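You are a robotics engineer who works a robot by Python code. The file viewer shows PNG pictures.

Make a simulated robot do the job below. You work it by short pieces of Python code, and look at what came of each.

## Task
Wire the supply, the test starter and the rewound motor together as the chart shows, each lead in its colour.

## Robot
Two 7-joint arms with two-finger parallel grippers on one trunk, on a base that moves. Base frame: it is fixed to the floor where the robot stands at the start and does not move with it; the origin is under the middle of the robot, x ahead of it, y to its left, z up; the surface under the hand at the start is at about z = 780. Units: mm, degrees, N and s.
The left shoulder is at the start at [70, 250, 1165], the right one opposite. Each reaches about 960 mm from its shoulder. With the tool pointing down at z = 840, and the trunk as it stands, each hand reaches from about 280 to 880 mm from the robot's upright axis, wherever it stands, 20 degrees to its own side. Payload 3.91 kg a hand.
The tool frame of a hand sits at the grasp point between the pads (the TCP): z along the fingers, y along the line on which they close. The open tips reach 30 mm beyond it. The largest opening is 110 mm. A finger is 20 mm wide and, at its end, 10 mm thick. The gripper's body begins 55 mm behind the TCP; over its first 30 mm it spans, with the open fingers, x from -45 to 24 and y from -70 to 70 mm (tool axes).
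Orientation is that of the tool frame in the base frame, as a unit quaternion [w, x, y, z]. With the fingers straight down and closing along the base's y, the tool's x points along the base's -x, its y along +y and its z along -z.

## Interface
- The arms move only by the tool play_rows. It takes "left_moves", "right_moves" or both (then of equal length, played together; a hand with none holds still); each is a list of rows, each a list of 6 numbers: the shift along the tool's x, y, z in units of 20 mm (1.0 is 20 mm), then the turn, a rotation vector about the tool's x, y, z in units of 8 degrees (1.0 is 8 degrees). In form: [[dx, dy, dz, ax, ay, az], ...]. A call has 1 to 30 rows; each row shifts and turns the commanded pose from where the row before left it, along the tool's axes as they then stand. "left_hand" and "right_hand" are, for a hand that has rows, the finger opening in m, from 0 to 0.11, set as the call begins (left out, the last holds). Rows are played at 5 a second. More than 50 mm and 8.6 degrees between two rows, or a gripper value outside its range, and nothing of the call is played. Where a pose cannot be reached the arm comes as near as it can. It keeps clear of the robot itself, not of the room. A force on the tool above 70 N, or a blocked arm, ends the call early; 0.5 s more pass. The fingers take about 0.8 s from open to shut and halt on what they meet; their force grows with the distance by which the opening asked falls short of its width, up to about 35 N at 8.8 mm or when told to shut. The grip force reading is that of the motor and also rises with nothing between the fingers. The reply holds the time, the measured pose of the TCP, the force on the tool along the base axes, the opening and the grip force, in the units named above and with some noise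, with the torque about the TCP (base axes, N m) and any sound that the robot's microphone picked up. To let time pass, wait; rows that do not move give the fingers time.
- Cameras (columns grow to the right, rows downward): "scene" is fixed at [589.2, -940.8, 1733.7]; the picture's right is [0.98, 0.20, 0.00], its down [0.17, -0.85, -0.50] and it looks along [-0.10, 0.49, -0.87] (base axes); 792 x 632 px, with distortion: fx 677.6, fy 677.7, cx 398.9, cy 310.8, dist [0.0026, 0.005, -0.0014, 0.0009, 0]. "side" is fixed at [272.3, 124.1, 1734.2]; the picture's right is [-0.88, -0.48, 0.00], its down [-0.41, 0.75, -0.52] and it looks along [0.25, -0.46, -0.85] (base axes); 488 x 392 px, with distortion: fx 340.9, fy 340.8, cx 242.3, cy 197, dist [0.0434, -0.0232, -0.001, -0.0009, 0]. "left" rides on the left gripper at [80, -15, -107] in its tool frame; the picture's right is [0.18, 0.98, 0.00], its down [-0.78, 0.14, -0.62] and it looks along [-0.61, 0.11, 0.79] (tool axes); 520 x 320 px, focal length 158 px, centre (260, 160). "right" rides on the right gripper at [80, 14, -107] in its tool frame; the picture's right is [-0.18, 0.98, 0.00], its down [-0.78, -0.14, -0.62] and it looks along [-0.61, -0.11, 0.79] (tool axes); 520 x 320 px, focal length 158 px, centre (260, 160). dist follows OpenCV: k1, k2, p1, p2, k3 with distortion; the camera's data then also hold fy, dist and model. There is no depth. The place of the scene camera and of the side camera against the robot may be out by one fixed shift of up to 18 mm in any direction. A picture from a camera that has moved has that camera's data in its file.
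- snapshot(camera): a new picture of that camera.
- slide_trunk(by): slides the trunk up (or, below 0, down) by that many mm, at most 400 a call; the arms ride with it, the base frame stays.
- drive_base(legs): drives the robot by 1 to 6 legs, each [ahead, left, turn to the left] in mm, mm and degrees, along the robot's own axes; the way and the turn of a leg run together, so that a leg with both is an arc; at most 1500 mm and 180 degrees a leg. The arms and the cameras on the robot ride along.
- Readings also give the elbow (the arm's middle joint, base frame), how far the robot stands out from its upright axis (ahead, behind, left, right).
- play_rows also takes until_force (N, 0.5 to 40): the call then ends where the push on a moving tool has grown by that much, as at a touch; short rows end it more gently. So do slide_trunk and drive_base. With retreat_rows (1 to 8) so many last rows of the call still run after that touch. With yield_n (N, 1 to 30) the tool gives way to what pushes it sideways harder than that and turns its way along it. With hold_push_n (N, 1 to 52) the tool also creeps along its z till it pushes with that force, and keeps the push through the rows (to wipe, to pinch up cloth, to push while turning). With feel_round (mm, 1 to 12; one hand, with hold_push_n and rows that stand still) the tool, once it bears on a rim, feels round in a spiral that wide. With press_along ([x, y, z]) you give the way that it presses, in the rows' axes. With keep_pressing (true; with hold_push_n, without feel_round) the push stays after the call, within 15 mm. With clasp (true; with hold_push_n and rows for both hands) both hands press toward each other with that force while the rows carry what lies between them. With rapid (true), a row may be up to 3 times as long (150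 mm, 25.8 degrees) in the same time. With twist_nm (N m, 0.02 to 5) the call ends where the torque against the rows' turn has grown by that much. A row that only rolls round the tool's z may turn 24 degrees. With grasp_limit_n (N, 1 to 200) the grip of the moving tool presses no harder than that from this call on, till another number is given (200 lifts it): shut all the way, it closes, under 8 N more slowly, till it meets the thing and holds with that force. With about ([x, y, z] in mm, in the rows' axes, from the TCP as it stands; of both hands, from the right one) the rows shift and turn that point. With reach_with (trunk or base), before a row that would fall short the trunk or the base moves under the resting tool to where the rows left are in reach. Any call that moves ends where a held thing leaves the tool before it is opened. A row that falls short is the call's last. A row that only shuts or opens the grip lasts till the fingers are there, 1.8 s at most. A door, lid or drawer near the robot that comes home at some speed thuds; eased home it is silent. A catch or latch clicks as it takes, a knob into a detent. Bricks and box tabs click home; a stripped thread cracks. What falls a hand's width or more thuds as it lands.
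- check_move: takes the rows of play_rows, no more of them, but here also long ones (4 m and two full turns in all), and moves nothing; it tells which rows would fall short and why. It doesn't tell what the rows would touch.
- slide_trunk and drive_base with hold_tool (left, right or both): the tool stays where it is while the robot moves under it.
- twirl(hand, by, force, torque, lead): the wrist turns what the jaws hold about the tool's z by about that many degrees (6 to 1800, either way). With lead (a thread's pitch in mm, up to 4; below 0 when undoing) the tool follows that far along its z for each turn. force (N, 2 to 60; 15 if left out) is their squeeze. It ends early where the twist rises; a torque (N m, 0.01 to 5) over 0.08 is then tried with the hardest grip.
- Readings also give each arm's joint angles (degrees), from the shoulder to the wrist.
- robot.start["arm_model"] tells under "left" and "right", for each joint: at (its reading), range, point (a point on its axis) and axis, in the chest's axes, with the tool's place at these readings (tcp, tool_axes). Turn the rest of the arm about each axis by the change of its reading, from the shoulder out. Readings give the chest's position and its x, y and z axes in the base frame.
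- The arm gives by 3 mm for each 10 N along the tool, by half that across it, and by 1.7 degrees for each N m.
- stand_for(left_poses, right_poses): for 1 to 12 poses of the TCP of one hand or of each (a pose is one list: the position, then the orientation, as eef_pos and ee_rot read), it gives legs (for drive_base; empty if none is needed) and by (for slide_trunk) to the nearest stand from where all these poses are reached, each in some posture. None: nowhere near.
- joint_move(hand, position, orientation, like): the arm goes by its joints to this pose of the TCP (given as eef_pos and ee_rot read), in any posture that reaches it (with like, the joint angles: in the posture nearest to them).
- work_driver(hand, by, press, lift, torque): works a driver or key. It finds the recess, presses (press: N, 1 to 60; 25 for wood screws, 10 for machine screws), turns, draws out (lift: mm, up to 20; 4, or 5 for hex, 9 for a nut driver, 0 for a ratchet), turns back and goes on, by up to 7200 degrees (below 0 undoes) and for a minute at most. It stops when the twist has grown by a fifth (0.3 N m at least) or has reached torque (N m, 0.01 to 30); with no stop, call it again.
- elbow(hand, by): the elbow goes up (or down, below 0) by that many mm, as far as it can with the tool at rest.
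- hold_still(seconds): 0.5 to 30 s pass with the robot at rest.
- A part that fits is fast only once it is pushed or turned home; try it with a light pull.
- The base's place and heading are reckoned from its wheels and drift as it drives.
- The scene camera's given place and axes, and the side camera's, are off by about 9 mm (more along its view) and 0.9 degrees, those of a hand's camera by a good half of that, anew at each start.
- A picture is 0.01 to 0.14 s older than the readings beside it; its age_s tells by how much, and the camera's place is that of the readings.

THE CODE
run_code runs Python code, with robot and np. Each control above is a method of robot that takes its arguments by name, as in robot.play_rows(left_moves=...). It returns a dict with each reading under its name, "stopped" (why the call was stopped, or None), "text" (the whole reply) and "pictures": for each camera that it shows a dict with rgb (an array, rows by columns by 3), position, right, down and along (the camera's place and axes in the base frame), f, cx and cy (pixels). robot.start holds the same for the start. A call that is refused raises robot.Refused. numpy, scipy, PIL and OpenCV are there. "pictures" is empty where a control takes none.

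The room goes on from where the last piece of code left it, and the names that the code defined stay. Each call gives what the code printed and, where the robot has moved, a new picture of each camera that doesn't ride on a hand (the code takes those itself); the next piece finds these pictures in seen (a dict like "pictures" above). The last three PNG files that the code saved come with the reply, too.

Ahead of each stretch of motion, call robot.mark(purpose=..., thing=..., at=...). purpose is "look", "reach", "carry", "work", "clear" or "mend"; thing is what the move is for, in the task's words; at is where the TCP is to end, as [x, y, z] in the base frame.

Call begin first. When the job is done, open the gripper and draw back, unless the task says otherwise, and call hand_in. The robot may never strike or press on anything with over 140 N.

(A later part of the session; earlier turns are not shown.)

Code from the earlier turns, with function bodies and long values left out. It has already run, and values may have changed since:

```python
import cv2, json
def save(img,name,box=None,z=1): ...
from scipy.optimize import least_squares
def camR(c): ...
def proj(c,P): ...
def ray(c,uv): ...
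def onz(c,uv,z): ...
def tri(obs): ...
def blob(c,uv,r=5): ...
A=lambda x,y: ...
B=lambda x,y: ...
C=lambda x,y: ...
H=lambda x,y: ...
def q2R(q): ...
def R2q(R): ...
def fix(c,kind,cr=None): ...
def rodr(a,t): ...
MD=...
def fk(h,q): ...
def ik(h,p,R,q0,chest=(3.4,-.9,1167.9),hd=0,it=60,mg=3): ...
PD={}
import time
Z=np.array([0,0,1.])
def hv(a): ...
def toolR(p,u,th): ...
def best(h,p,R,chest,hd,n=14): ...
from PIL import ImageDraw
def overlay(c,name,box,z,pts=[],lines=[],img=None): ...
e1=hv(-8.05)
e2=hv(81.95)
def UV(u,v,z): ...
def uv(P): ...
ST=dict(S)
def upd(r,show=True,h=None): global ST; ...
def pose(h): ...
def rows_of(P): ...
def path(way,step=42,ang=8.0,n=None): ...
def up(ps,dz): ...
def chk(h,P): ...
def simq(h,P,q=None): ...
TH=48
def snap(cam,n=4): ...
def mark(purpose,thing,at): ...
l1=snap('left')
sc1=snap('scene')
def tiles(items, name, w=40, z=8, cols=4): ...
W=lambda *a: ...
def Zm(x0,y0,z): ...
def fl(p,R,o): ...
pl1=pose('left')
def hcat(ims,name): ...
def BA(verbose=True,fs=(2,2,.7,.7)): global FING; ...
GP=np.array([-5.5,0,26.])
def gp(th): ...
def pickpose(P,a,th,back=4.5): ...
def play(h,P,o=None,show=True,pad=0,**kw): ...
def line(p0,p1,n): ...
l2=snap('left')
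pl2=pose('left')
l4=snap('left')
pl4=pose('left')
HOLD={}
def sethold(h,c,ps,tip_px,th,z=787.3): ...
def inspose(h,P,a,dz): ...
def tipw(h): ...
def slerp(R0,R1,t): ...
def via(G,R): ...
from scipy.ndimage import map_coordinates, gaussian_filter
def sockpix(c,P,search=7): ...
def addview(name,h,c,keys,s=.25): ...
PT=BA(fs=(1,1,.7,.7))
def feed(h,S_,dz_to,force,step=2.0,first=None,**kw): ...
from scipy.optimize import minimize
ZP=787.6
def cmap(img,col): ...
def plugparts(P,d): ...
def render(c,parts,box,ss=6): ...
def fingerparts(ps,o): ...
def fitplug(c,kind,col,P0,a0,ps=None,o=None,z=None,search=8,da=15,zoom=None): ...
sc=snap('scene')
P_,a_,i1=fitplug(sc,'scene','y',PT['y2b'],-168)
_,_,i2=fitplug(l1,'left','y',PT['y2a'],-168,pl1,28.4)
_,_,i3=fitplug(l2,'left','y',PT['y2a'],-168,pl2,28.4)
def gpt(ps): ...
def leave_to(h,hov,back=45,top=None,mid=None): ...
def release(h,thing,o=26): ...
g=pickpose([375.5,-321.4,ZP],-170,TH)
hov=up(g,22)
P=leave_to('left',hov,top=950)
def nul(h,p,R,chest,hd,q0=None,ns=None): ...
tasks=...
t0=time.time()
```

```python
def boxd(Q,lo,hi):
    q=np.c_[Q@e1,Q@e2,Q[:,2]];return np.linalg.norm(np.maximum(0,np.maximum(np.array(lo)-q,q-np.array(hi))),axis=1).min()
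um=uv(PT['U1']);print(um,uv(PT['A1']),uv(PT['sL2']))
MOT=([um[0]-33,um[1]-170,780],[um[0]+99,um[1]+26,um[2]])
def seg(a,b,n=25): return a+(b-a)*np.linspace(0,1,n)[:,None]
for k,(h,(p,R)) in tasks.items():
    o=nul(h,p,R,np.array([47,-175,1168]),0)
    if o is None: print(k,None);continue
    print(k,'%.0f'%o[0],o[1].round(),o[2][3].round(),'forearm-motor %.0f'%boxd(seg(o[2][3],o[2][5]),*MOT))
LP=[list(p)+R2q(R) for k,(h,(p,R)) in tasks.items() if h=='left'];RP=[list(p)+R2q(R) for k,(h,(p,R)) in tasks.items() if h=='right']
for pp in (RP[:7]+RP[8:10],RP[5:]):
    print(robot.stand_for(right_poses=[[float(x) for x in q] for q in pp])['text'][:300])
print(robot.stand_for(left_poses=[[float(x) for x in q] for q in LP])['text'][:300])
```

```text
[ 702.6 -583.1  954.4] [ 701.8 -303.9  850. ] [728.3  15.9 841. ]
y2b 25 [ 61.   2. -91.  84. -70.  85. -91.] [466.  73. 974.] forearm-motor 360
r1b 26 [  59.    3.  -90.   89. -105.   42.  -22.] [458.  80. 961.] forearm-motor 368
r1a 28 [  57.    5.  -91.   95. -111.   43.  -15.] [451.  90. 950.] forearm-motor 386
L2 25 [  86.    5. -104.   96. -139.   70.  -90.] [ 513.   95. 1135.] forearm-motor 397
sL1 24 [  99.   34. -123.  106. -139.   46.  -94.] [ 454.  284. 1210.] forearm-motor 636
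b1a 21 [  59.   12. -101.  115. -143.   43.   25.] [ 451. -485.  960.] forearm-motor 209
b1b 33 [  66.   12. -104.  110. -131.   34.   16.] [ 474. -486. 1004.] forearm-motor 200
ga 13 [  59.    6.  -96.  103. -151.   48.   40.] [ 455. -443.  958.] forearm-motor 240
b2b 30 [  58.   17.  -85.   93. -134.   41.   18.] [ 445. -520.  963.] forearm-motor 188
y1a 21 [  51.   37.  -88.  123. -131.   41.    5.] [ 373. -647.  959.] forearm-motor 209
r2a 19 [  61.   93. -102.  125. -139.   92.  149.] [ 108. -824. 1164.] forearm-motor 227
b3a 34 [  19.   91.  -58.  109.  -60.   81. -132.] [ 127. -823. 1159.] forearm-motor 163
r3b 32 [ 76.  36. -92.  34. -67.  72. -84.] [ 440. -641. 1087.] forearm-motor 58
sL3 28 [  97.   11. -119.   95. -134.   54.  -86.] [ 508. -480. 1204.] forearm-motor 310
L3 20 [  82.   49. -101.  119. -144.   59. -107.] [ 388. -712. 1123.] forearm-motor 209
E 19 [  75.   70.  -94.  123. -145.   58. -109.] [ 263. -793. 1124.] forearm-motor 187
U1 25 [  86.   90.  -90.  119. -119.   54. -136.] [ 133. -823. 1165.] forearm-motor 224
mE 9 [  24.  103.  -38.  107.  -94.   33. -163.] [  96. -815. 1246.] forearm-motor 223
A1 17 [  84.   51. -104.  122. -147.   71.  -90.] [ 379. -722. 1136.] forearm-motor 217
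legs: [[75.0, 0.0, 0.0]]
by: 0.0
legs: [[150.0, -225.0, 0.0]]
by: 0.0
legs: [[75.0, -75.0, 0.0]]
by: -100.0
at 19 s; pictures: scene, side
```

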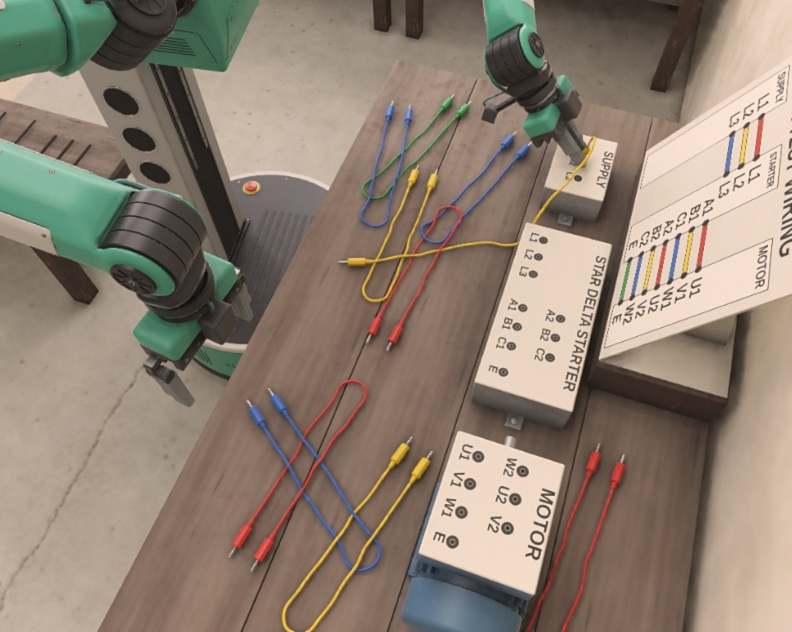

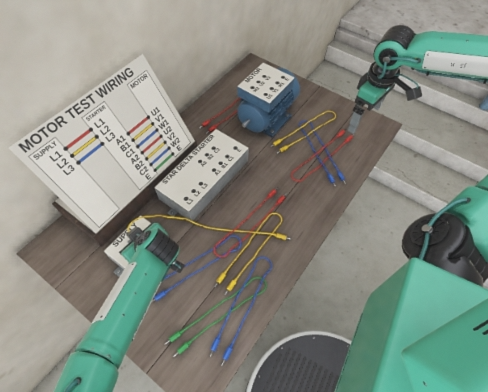

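```python
release('left','yellow plug in supply L2')
pre=(g[0]+[-50,175,75],g[1])
P=leave_to('left',pre,top=945);chk('left',P)
mark('reach','second plug of the yellow lead for L2',g[0])
r=play('left',P,o=28)
```

```text
left t 19.9 p [702.3, -81.9, 876.7] F [0.3, 0.5, -0.3] open 26.2 grip 0.0 q [85, 8, -106, 82, -136, 60, -98]
{'left_mean force': [0.32, 0.45, -0.54], 'right_mean force': [-0.3, 0.62, -0.02], "left joints allow a turn about the tool's z of": [100.0, -300.0]}
15 rows: every row is in reach
left t 23.4 p [343.6, -142.0, 883.3] F [-0.3, -0.8, -0.4] open 28.4 grip 0.0 q [68, 3, -89, 91, -64, 85, -86]
{"left joints allow a turn about the tool's z of": [90.0, -310.0]}
at 23 s; pictures: scene, side
```

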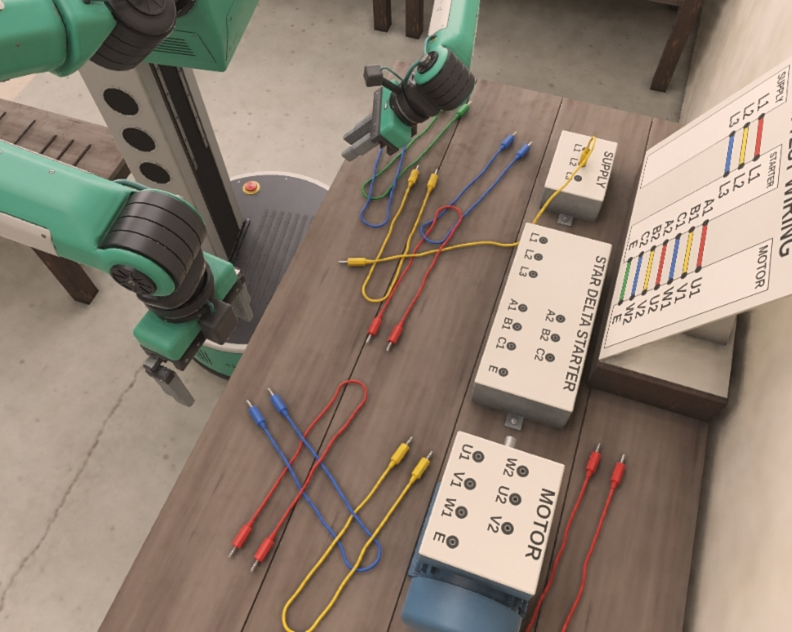

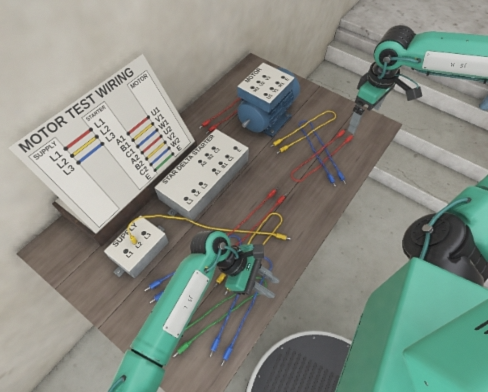

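```python
r=upd(robot.drive_base(legs=[[50,-175,0]]));print(ST['robot x, y, heading'],ST['chest position'])
l9=snap('left');pl9=pose('left');r9=snap('right');sc=snap('scene')
Ps,as_,i1=fitplug(sc,'scene','y',[375.5,-321.4],-170)
Ph,ah,i2=fitplug(l9,'left','y',Ps,as_,pl9,28.4)
for k in('r1a','r1b','b3a','b3b'):
    fitplug(sc,'scene',k[0],PT[k],PD[k]);fitplug(l9,'left',k[0],PT[k],PD[k],pl9,28.4)
hcat([i1,i2],'a.png');save(l9,'b.png',z=2.6)
```

```text
left t 25.3 p [394.7, -318.5, 882.3] F [-0.6, 0.0, 1.3] open 28.4 grip 0.2 q [68, 4, -89, 91, -64, 84, -86]
right t 25.3 p [352.4, -817.1, 1057.7] F [-0.4, -0.6, 0.2] open 109.9 grip 0.1 q [42, 124, -52, 113, -69, 76, -170]
[49.0, -178.3, -0.0] [55.1, -179.4, 1166.8]
scene y plug [ 376.9 -321.8  787.6] dir -168.2 fill 0.90
left y plug [ 376.  -320.8  787.6] dir -169.1 fill 0.93
scene r plug [ 432.  -435.6  787.6] dir -101.5 fill 0.96
left r plug [ 423.2 -438.2  787.6] dir -84.7 fill 0.00
scene r plug [ 466.7 -444.3  787.6] dir -104.3 fill 0.96
left r plug [ 457.9 -454.1  787.6] dir -115.6 fill 0.00
scene b plug [ 292.9 -617.8  787.6] dir 136.1 fill 0.95
left b plug [ 293.8 -616.5  787.6] dir 134.4 fill 0.97
scene b plug [ 319.2 -593.3  787.6] dir 137.1 fill 0.95
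left b plug [ 319.7 -592.   787.6] dir 135.5 fill 0.98
at 25 s; pictures: scene, side, a.png, b.png
```

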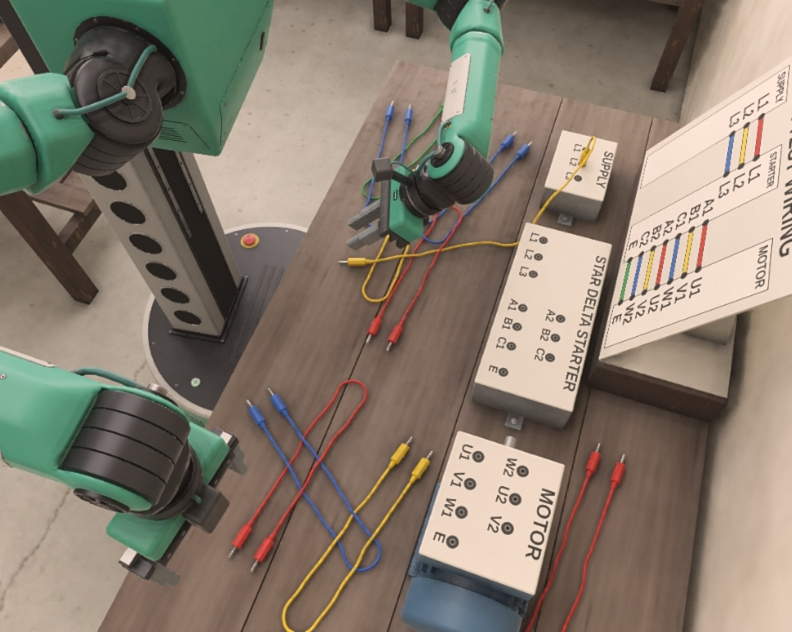

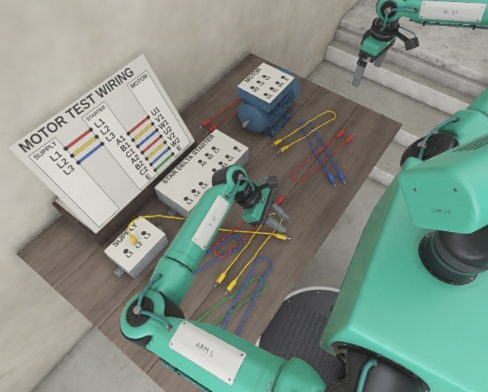

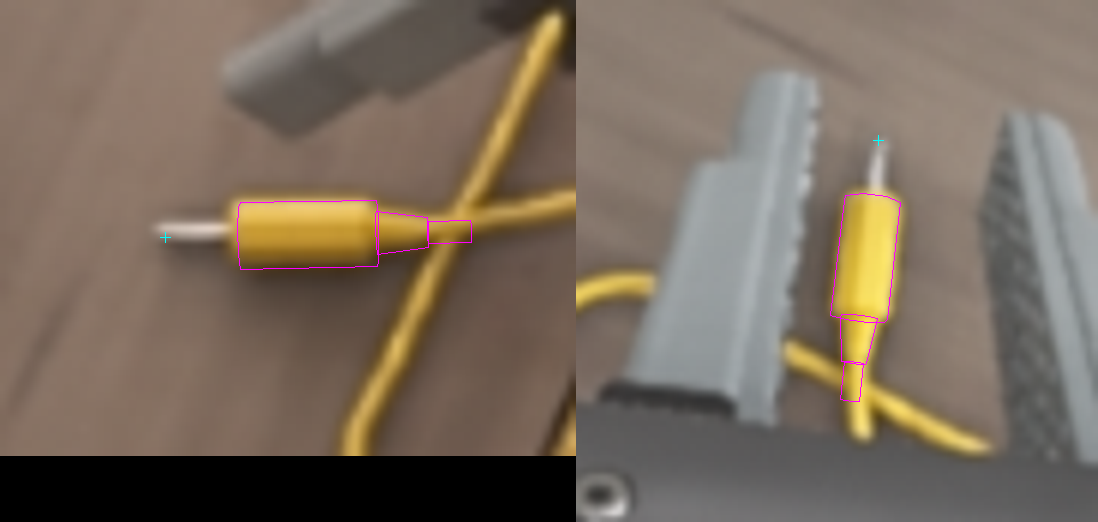

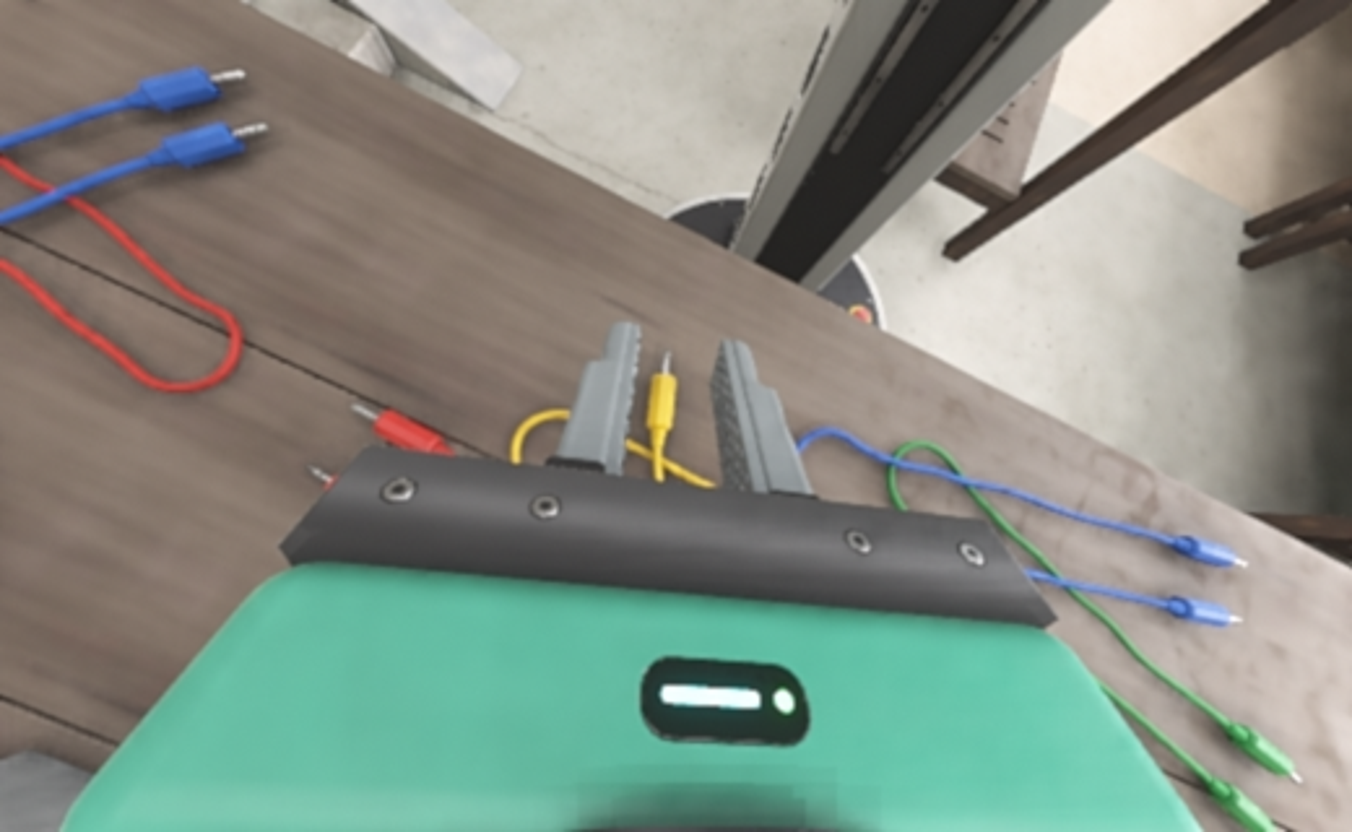

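```python
def grab(h,col,Pp,a,th,back=4.5,dz=0.2):
    g=up(pickpose(np.r_[Pp[:2],ZP],a,th,back),dz);p0=pose(h)
    dz_=p0[0][2]-g[0][2]
    way=[p0,g] if dz_<16 else [p0,up(g,12),g]
    r=play(h,path(way,step=16 if dz_<40 else 24));print('aim',g[0])
    if r['stopped']: return None
    r=upd(robot.play_rows(**{h+'_moves':[[0]*6],h+'_hand':0.0}),h=h)
    c=snap(h);ps=pose(h)
    P,aa,im=fitplug(c,h,col,np.array(Pp[:2]),a,ps,ST[h+'_opening']+1,search=3,da=3)
    t=ps[1].T@(P+hv(aa)*30.3-ps[0]);HOLD[h]=dict(tip=t,th=th,col=col,c=c,ps=ps);print('tip in tool',t,'dir off',aa-a);return im
P,aa,i0=fitplug(l4,'left','y',PT['y2a'],-171,pl4,12.4,search=3,da=3);print('check on first plug',pl4[1].T@(P+hv(aa)*30.3-pl4[0]))
mark('reach','second plug of the yellow lead for L2',g[0])
im=grab('left','y',[375.7,-320.8],-170.5,TH)
hcat([i0,im],'a.png')
```

```text
left y plug [ 362.4 -283.1  787.6] dir -170.6 fill 0.97
check on first plug [17.4 -0.4 51.4]
left t 26.6 p [395.6, -315.8, 811.2] F [0.0, 0.7, 0.0] open 28.4 grip 0.0 q [63, 3, -92, 85, -68, 83, -92]
{"left joints allow a turn about the tool's z of": [80.0, -310.0]}
aim [ 395.5 -317.5  809.6]
left t 27.1 p [396.4, -316.4, 810.7] F [-0.3, 0.1, 0.4] open 11.4 grip 35.1 q [63, 3, -92, 85, -68, 83, -92]
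{'left_mean force': [0.27, 0.05, 0.06], 'right_mean force': [0.14, 0.05, 0.31], "left joints allow a turn about the tool's z of": [80.0, -310.0]}
left y plug [ 377.1 -320.4  787.6] dir -168.5 fill 0.95
tip in tool [16.2 -1.7 52.6] dir off 1.9757436021056947
at 27 s; pictures: scene, side, a.png
```

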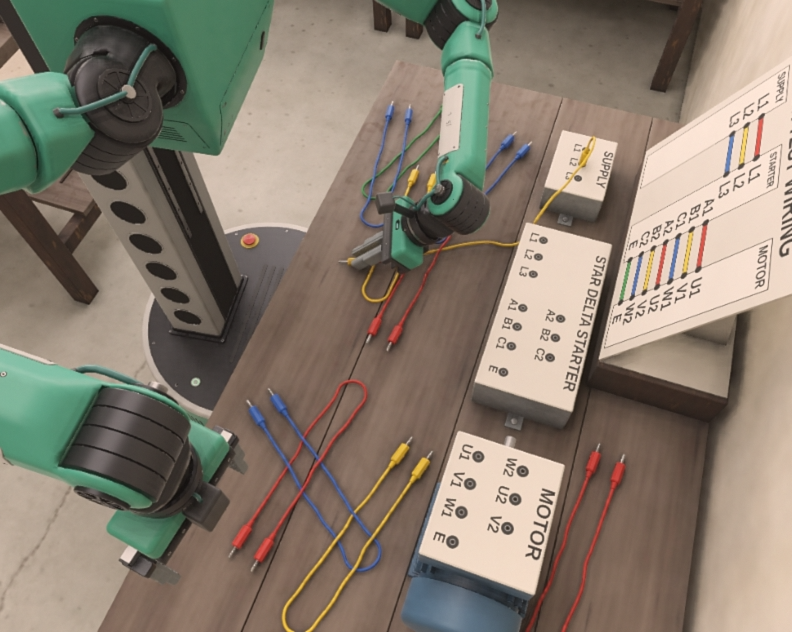

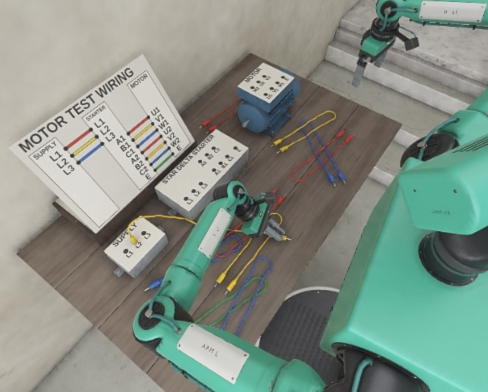

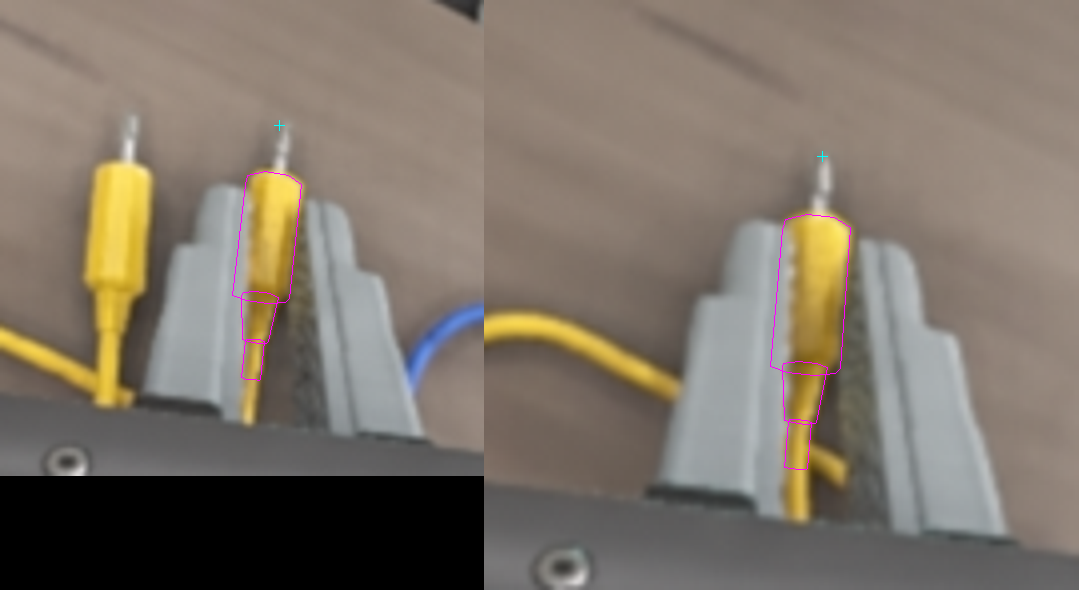

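```python
NV=[10]
def carry(h,key,a,thing,mid=None,dz=26,lift=50,fr=.55,go=True,extra=[]):
    p0=pose(h);G0=gpt(p0);hv1=inspose(h,PT[key],a,dz);G1=gpt(hv1);d=(G0-G1)*[1,1,0];d/=np.linalg.norm(d)
    M=np.array(mid,float) if mid is not None else np.r_[(G0*.55+G1*.45)[:2],max(G1[2]+5,G0[2]+110)]
    way=[p0,via(G0-d*8+Z*lift,slerp(p0[1],hv1[1],.04)),via(M,slerp(p0[1],hv1[1],fr))]+extra+[via(G1+d*32+Z*24,slerp(p0[1],hv1[1],.96)),hv1]
    P=path(way);r=robot.check_move(**{h+'_moves':rows_of(P+[inspose(h,PT[key],a,-16)])[:30]}) 
    print(len(P)-1,'rows',r['text'][:400])
    if not go or 'every row' not in r['text']: return P
    mark('carry',thing,inspose(h,PT[key],a,-15.5)[0]);HOLD[h].update(key=key,a=a)
    for i in range(0,len(P)-1,30):
        r=play(h,P[i:i+31])
        if r['stopped']:break
    return P
def sight(h,keys,box=(195,45,335,175)):
    """at the hover: match sockets in the hand picture, show the pin"""
    c=snap(h);cf=fix(c,h);sc=snap('scene');sf=fix(sc,'scene');T=tipw(h);K=HOLD[h]['key'];HOLD[h]['hov']=c;HOLD[h]['hps']=pose(h);M={}
    for k in keys:
        u,q,rad,sd_=sockpix(cf,PT[k],5);print(k,'shift',u-proj(cf,PT[k])[0],'contrast %.0f r %.1f sd %.2f'%(q,rad,sd_))
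        if q>30 and sd_<.45:M[k]=u
    HOLD[h]['M']=M
    u=proj(sf,PT[K])[0].astype(int)
    i1=overlay(cf,None,box,6,pts=[PT[k] for k in keys]+[T]);i2=overlay(sf,None,(u[0]-45,u[1]-55,u[0]+45,u[1]+40),8,lines=[[T,T+Z*45]])
    hcat([i1,i2],'a.png');save(c,'b.png',z=2);print('tip-socket',T-PT[K],'tip px',proj(cf,T)[0])
P=carry('left','L2',168,'yellow lead to starter L2')
sight('left',['L1','L2','L3','A1','B1','A2'])
```

```text
15 rows every row is in reach
left t 30.6 p [644.8, -295.0, 924.2] F [0.1, 0.1, 0.1] open 11.3 grip 35.0 q [93, 4, -108, 99, -134, 72, -84]
{"left joints allow a turn about the tool's z of": [110.0, -290.0]}
L1 shift [2.6 0. ] contrast 112 r 6.7 sd 0.07
L2 shift [2.3 0. ] contrast 115 r 6.7 sd 0.09
L3 shift [ 2.1 -0.1] contrast 118 r 6.7 sd 0.07
A1 shift [2.  0.1] contrast 111 r 6.6 sd 0.11
B1 shift [1.9 0.1] contrast 108 r 6.7 sd 0.15
A2 shift [1.6 0.1] contrast 68 r 6.5 sd 0.14
tip-socket [ 0.2  0.9 24. ] tip px [261.3 111.1]
at 31 s; pictures: scene, side, a.png, b.png
```

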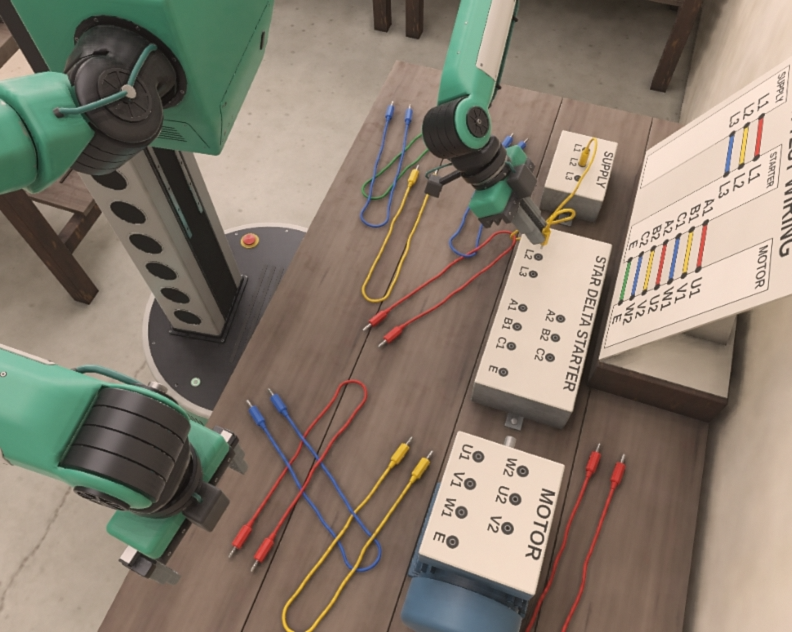

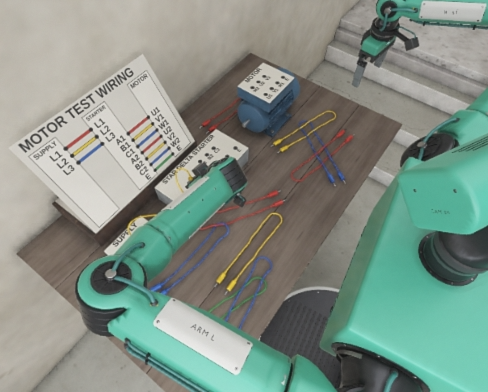

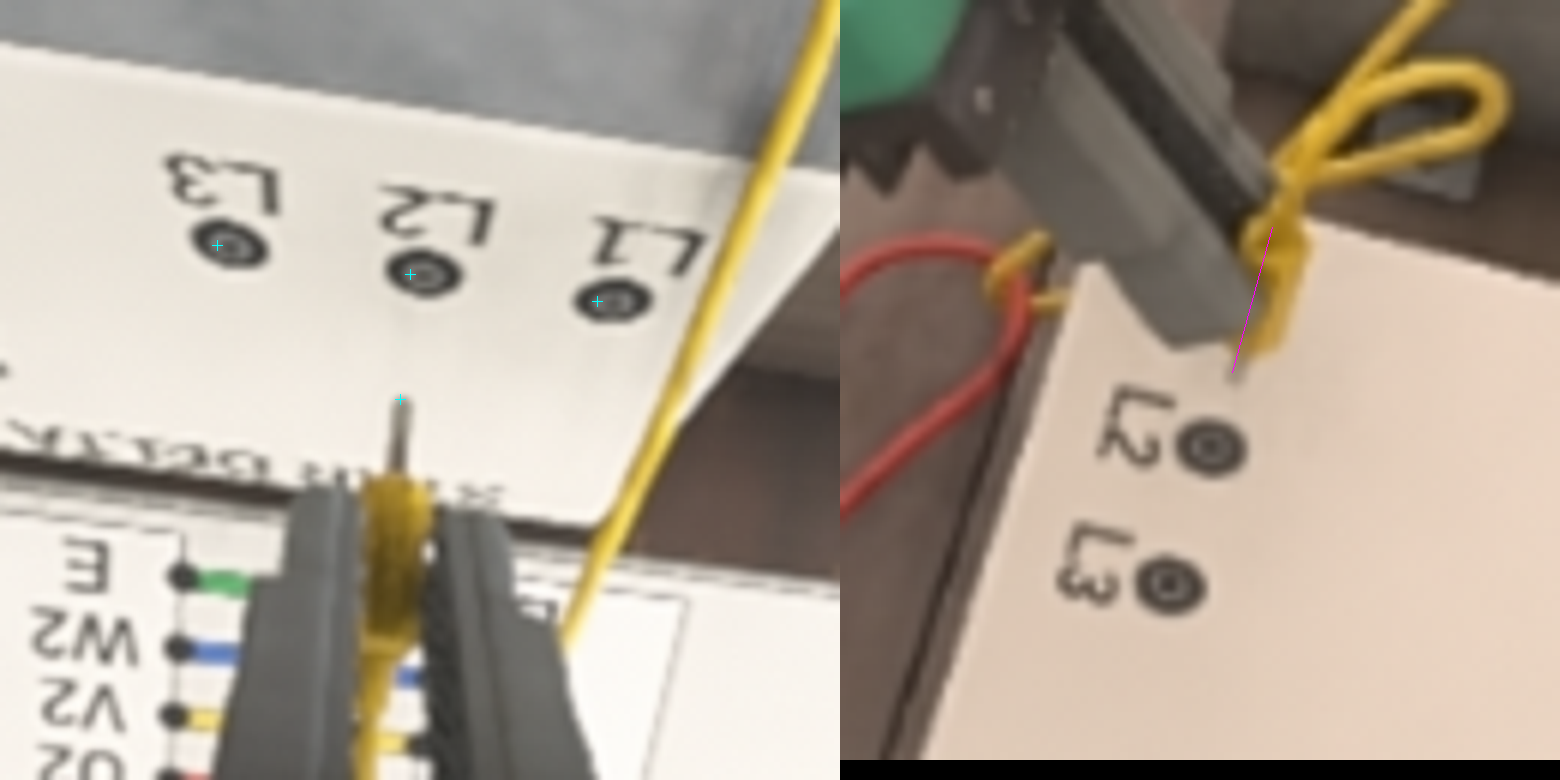

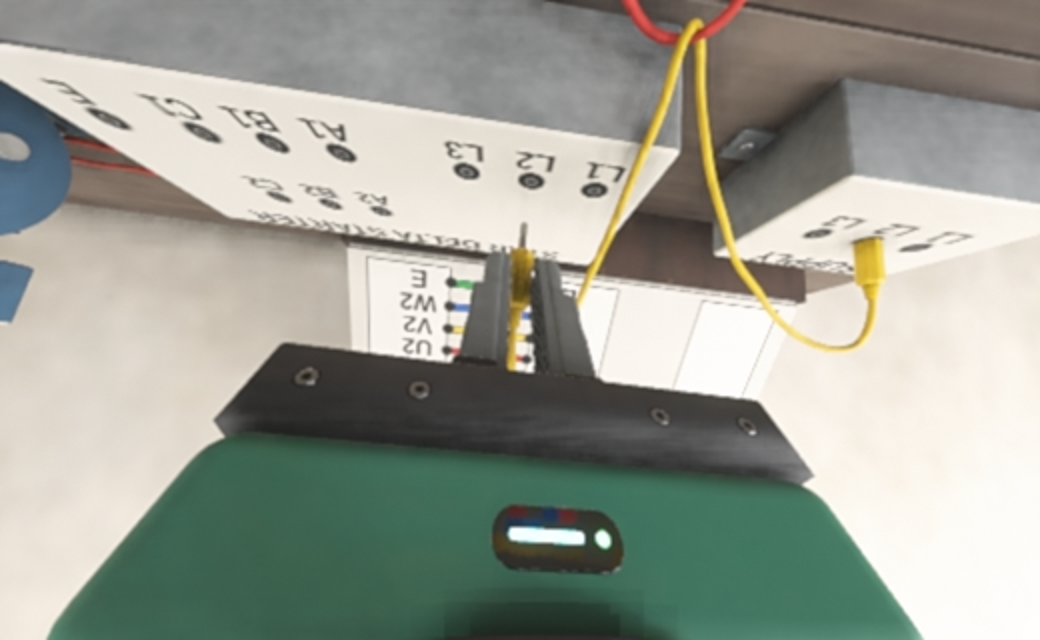

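```python
def local(h):
    H_=HOLD[h];cf=fix(H_['hov'],h);M=H_['M'];Q=np.array([PT[k] for k in M]);U=np.array(list(M.values()))
    w=np.array([1/(.25+np.linalg.norm(PT[k]-PT[H_['key']])/250) for k in M])[:,None]
    f=least_squares(lambda d:np.r_[((proj(cf,Q+d)-U)*w).ravel(),d[2]/.7,d[:2]/4],np.zeros(3));print('socket offset',f.x,'res',np.abs(f.fun[:-3]).max().round(2));return PT[H_['key']]+f.x
def plugin(h,S_,thing,bias=(0,0,0)):
    H_=HOLD[h];S_=S_+np.array(bias);H_['S']=S_;a=H_['a']
    mark('work',thing,inspose(h,S_,a,-15.5)[0])
    r=play(h,path([pose(h),inspose(h,S_,a,4.5)],step=14),show=False);print('above',tipw(h)-S_,r['stopped'])
    if r['stopped']:return False
    r=feed(h,S_,-8.5,4,step=2.6,show=False);d=(tipw(h)-S_)[2];print('F',r[h+'_ft_force'],r['stopped'] and r['stopped'][:30])
    if d>-4.5: print('NOT IN');return False
    return home(h)
def home(h,to=-24.5):
    S_=HOLD[h]['S'];d0=(tipw(h)-S_)[2]
    r=feed(h,S_,to,24,step=2.8,first=[0,0,0],show=False);d=(tipw(h)-S_)[2];F=r[h+'_ft_force'];print('F',F,'heard',r.get('heard'),r['stopped'] and r['stopped'][:30])
    p0=pose(h);lift=max(0,F[2])*.55+1.5
    r2=play(h,line(p0,up(p0,lift),1),pad=2,show=False);print('pull',r2.get(h+'_mean force'),'tip-socket',tipw(h)-S_,'heard',r2.get('heard'))
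    return 'snap' in str(r.get('heard'))
def look(h,box=(205,75,325,175)):
    c=snap(h);sc=snap('scene');sf=fix(sc,'scene');T=tipw(h);u=proj(sf,PT[HOLD[h]['key']])[0].astype(int)
    hcat([overlay(fix(c,h),None,box,7,pts=[T,HOLD[h]['S']]),overlay(sf,None,(u[0]-45,u[1]-50,u[0]+45,u[1]+38),8,lines=[[T,T+Z*45]])],'a.png')
HOLD['left']['tip']+=[0,0.3,0]
S_=local('left');ok=plugin('left',S_,'push yellow plug into starter L2');print(ok);look('left')
```

```text
socket offset [-0.4  2.5  0.2] res 0.41
above [-0.9 -0.6  6.3] None
tip-socket [ 0.8 -0.7 -4.4]
F [-2.3, -0.9, -1.1] stopped in row 6 (left hand): 
NOT IN
False
at 34 s; pictures: scene, side, a.png
```

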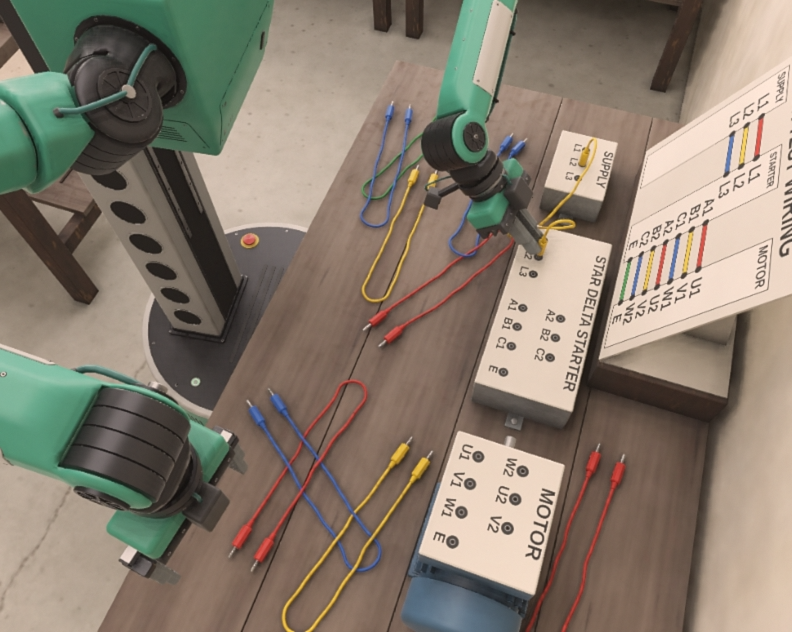

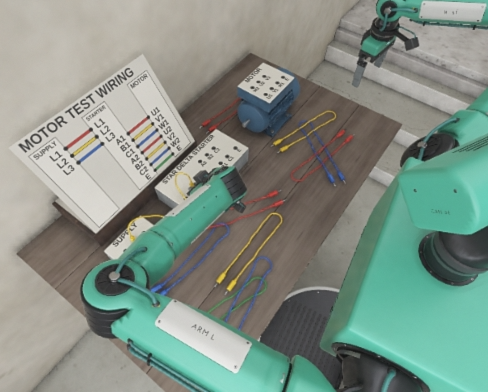

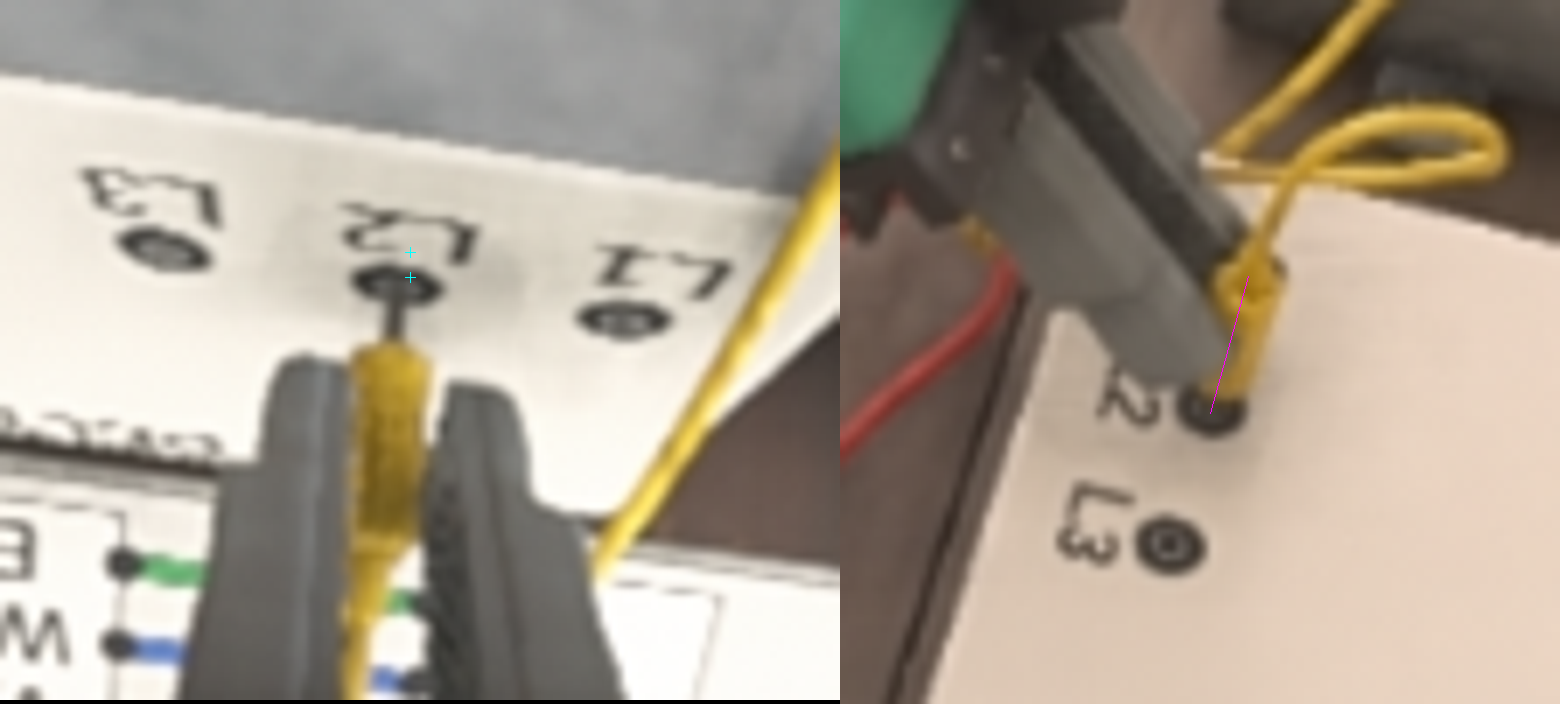

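```python
def home(h,to=-24.5,first=(0,0,0)):
    S_=HOLD[h]['S']
    r=feed(h,S_,to,24,step=2.8,first=first,show=False);d=(tipw(h)-S_)[2];F=r[h+'_ft_force'];print('F',F,'heard',r.get('heard'),r['stopped'] and r['stopped'][:30])
    p0=pose(h);lift=max(0,F[2])*.55+1.5
    r2=play(h,line(p0,up(p0,lift),1),pad=2,show=False);print('pull',r2.get(h+'_mean force'),'tip-socket',tipw(h)-S_,'heard',r2.get('heard'))
    return 'snap' in str(r.get('heard'))
print(home('left',first=(-1.2,-.4,0)));look('left')
ps=np.array([robot.snapshot(camera='left')['pictures']['left']['position'] for i in range(6)]);print(ps)
```

```text
tip-socket [  0.1  -1.3 -15. ]
F [-1.7, 1.1, 19.8] heard snap None
pull [-0.57, -1.33, -6.28] tip-socket [ -0.7  -1.2 -15.7] heard None
True
[[ 511.8 -282.1  912.9]
 [ 511.8 -282.1  912.9]
 [ 511.8 -282.1  912.9]
 [ 511.8 -282.1  912.9]
 [ 511.8 -282.1  912.9]
 [ 511.8 -282.1  912.9]]
at 36 s; pictures: scene, side, a.png
```

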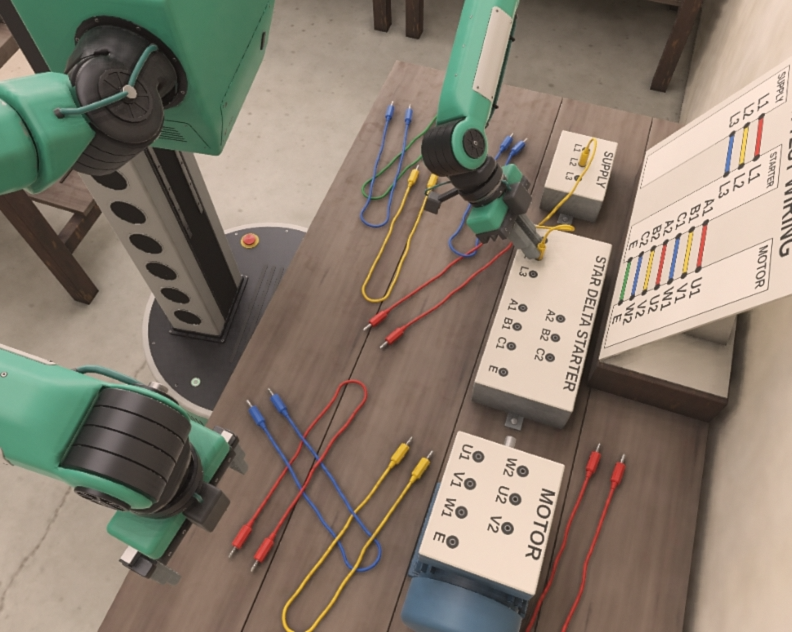

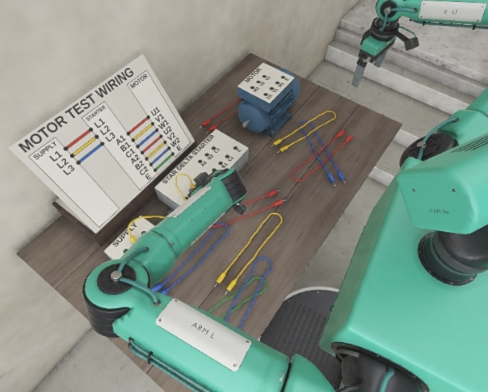

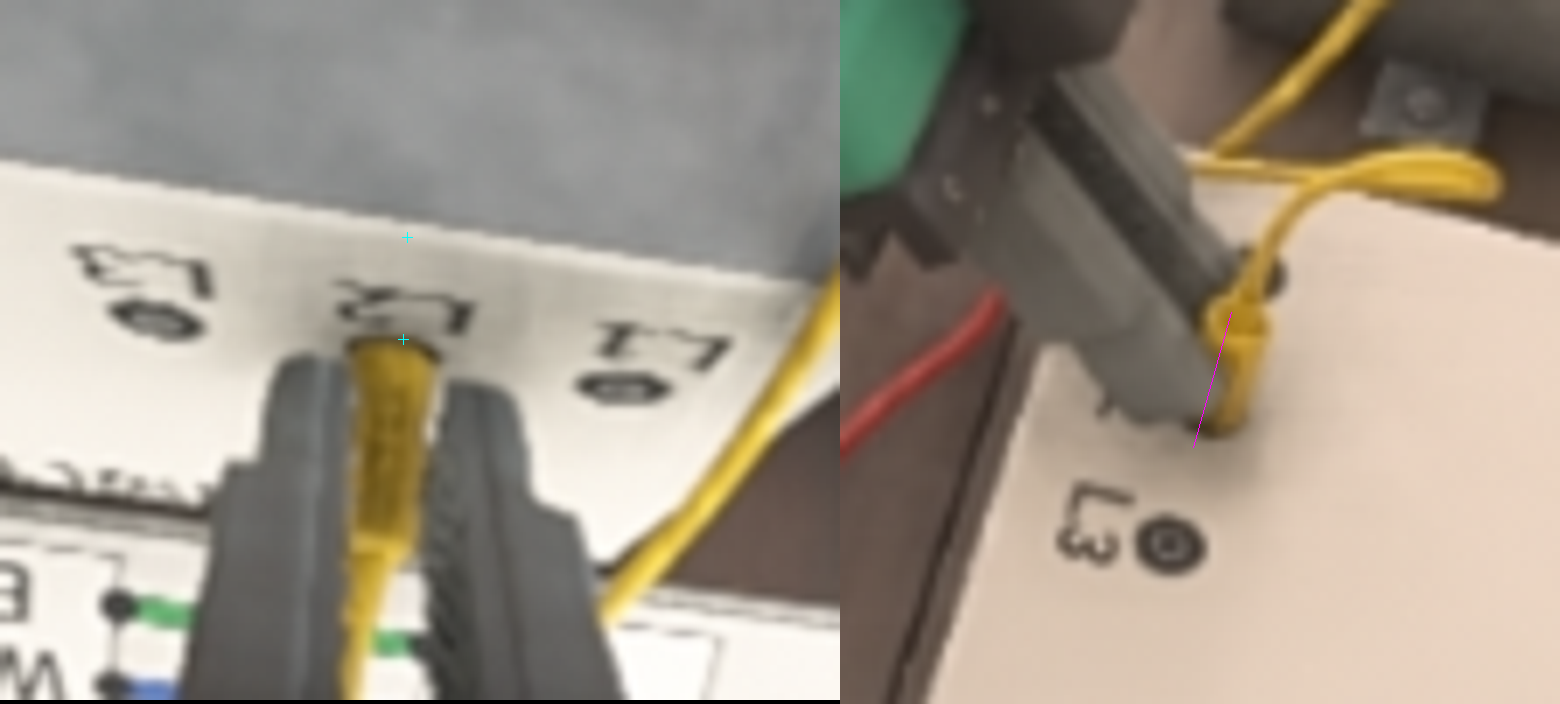

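```python
def home(h,to=-24,first=(0,0,0)):
    S_=HOLD[h]['S']
    r=feed(h,S_,to,24,step=2.8,first=first,show=False);d=(tipw(h)-S_)[2];F=r[h+'_ft_force'];print('F',F,'heard',r.get('heard'),r['stopped'] and r['stopped'][:30])
    p0=pose(h);lift=max(0,F[2])*.47+1.0
    r2=play(h,line(p0,up(p0,lift),1),pad=2,show=False);print('pull',r2.get(h+'_mean force'),'tip-socket',tipw(h)-S_,'heard',r2.get('heard'))
    return 'snap' in str(r.get('heard'))
def findplug(col,px,tip=None,a0=None,cam='scene',c=None):
    c=c or snap(cam);cf=fix(c,cam);P0=onz(cf,px,ZP)
    if tip is not None: d=onz(cf,tip,ZP)-P0;a0=np.degrees(np.arctan2(d[1],d[0]))
    return fitplug(c,cam,col,P0,a0,search=5,da=10)
Pa,aa,i1=findplug('r',(378,319),(363,330));Pb,ab,i2=findplug('r',(393,335),(380,348));hcat([i1,i2],'a.png')
g=pickpose(Pb,ab,TH);hov=up(g,28);P=leave_to('left',hov,top=945);chk('left',P+[g])
```

```text
scene r plug [ 434.  -421.7  787.6] dir -126.3 fill 0.92
scene r plug [ 465.7 -448.   787.6] dir -126.1 fill 0.93
18 rows: every row is in reach
at 36 s; pictures: scene, side, a.png
```

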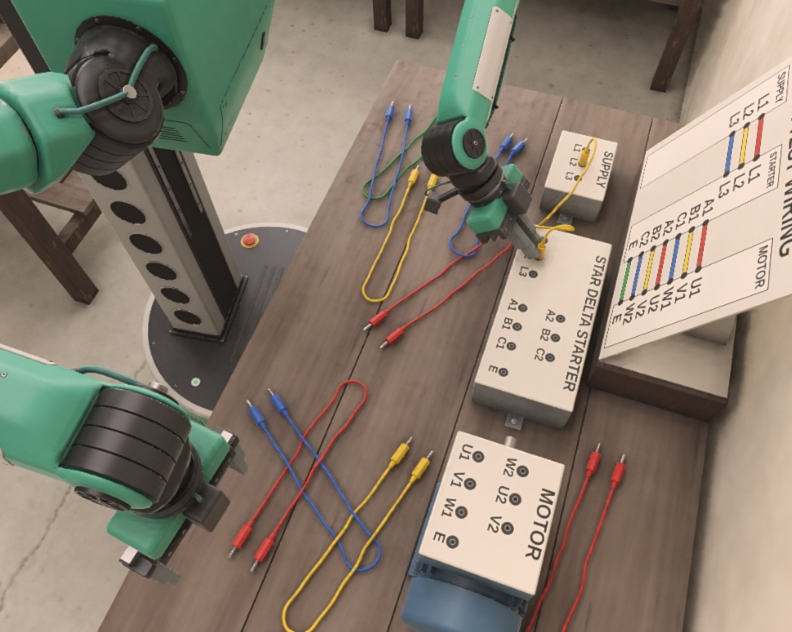

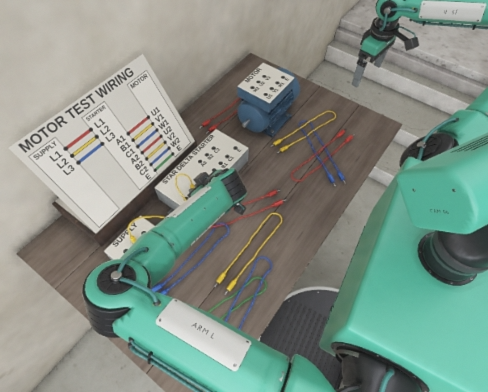

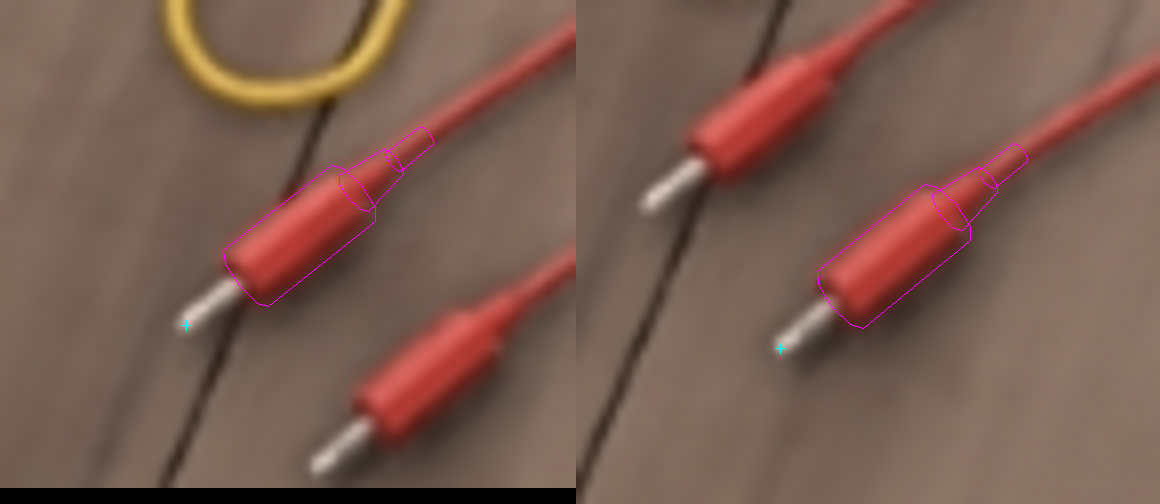

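```python
def approach(h,col,Pp,a,th,thing,P=None,o=28,**kw):
    g=pickpose(Pp,a,th);hov=up(g,28)
    if P is None:P=leave_to(h,hov,**kw)
    mark('reach',thing,g[0])
    for i in range(0,len(P)-1,30):
        r=play(h,P[i:i+31],o=o)
        if r['stopped']:return None
    c=snap(h);Ph,ah,im=fitplug(c,h,col,Pp,a,pose(h),ST[h+'_opening'],search=5,da=6);im.save('a.png');save(c,'b.png',z=2)
    print('hand minus scene',Ph-Pp,ah-a);return Ph,ah
release('left','yellow plug in starter L2')
Ph,ah=approach('left','r',Pb,ab,TH,'first plug of the red lead for L1',top=945)
```

```text
left t 37.9 p [644.9, -294.8, 887.0] F [0.1, 0.9, -0.8] open 26.5 grip 0.1 q [90, 4, -110, 97, -138, 70, -82]
{'left_mean force': [0.41, 0.27, -0.56], 'right_mean force': [-0.32, 0.03, -0.14], "left joints allow a turn about the tool's z of": [120.0, -280.0]}
left t 41.7 p [478.7, -431.1, 836.0] F [-0.3, 0.9, -0.1] open 28.2 grip 0.0 q [59, -2, -82, 79, -84, 62, -58]
{"left joints allow a turn about the tool's z of": [110.0, -290.0]}
left r plug [ 467.5 -445.3  787.6] dir -124.7 fill 0.96
hand minus scene [1.8 2.7 0. ] 1.4077127106343994
at 42 s; pictures: scene, side, a.png, b.png
```

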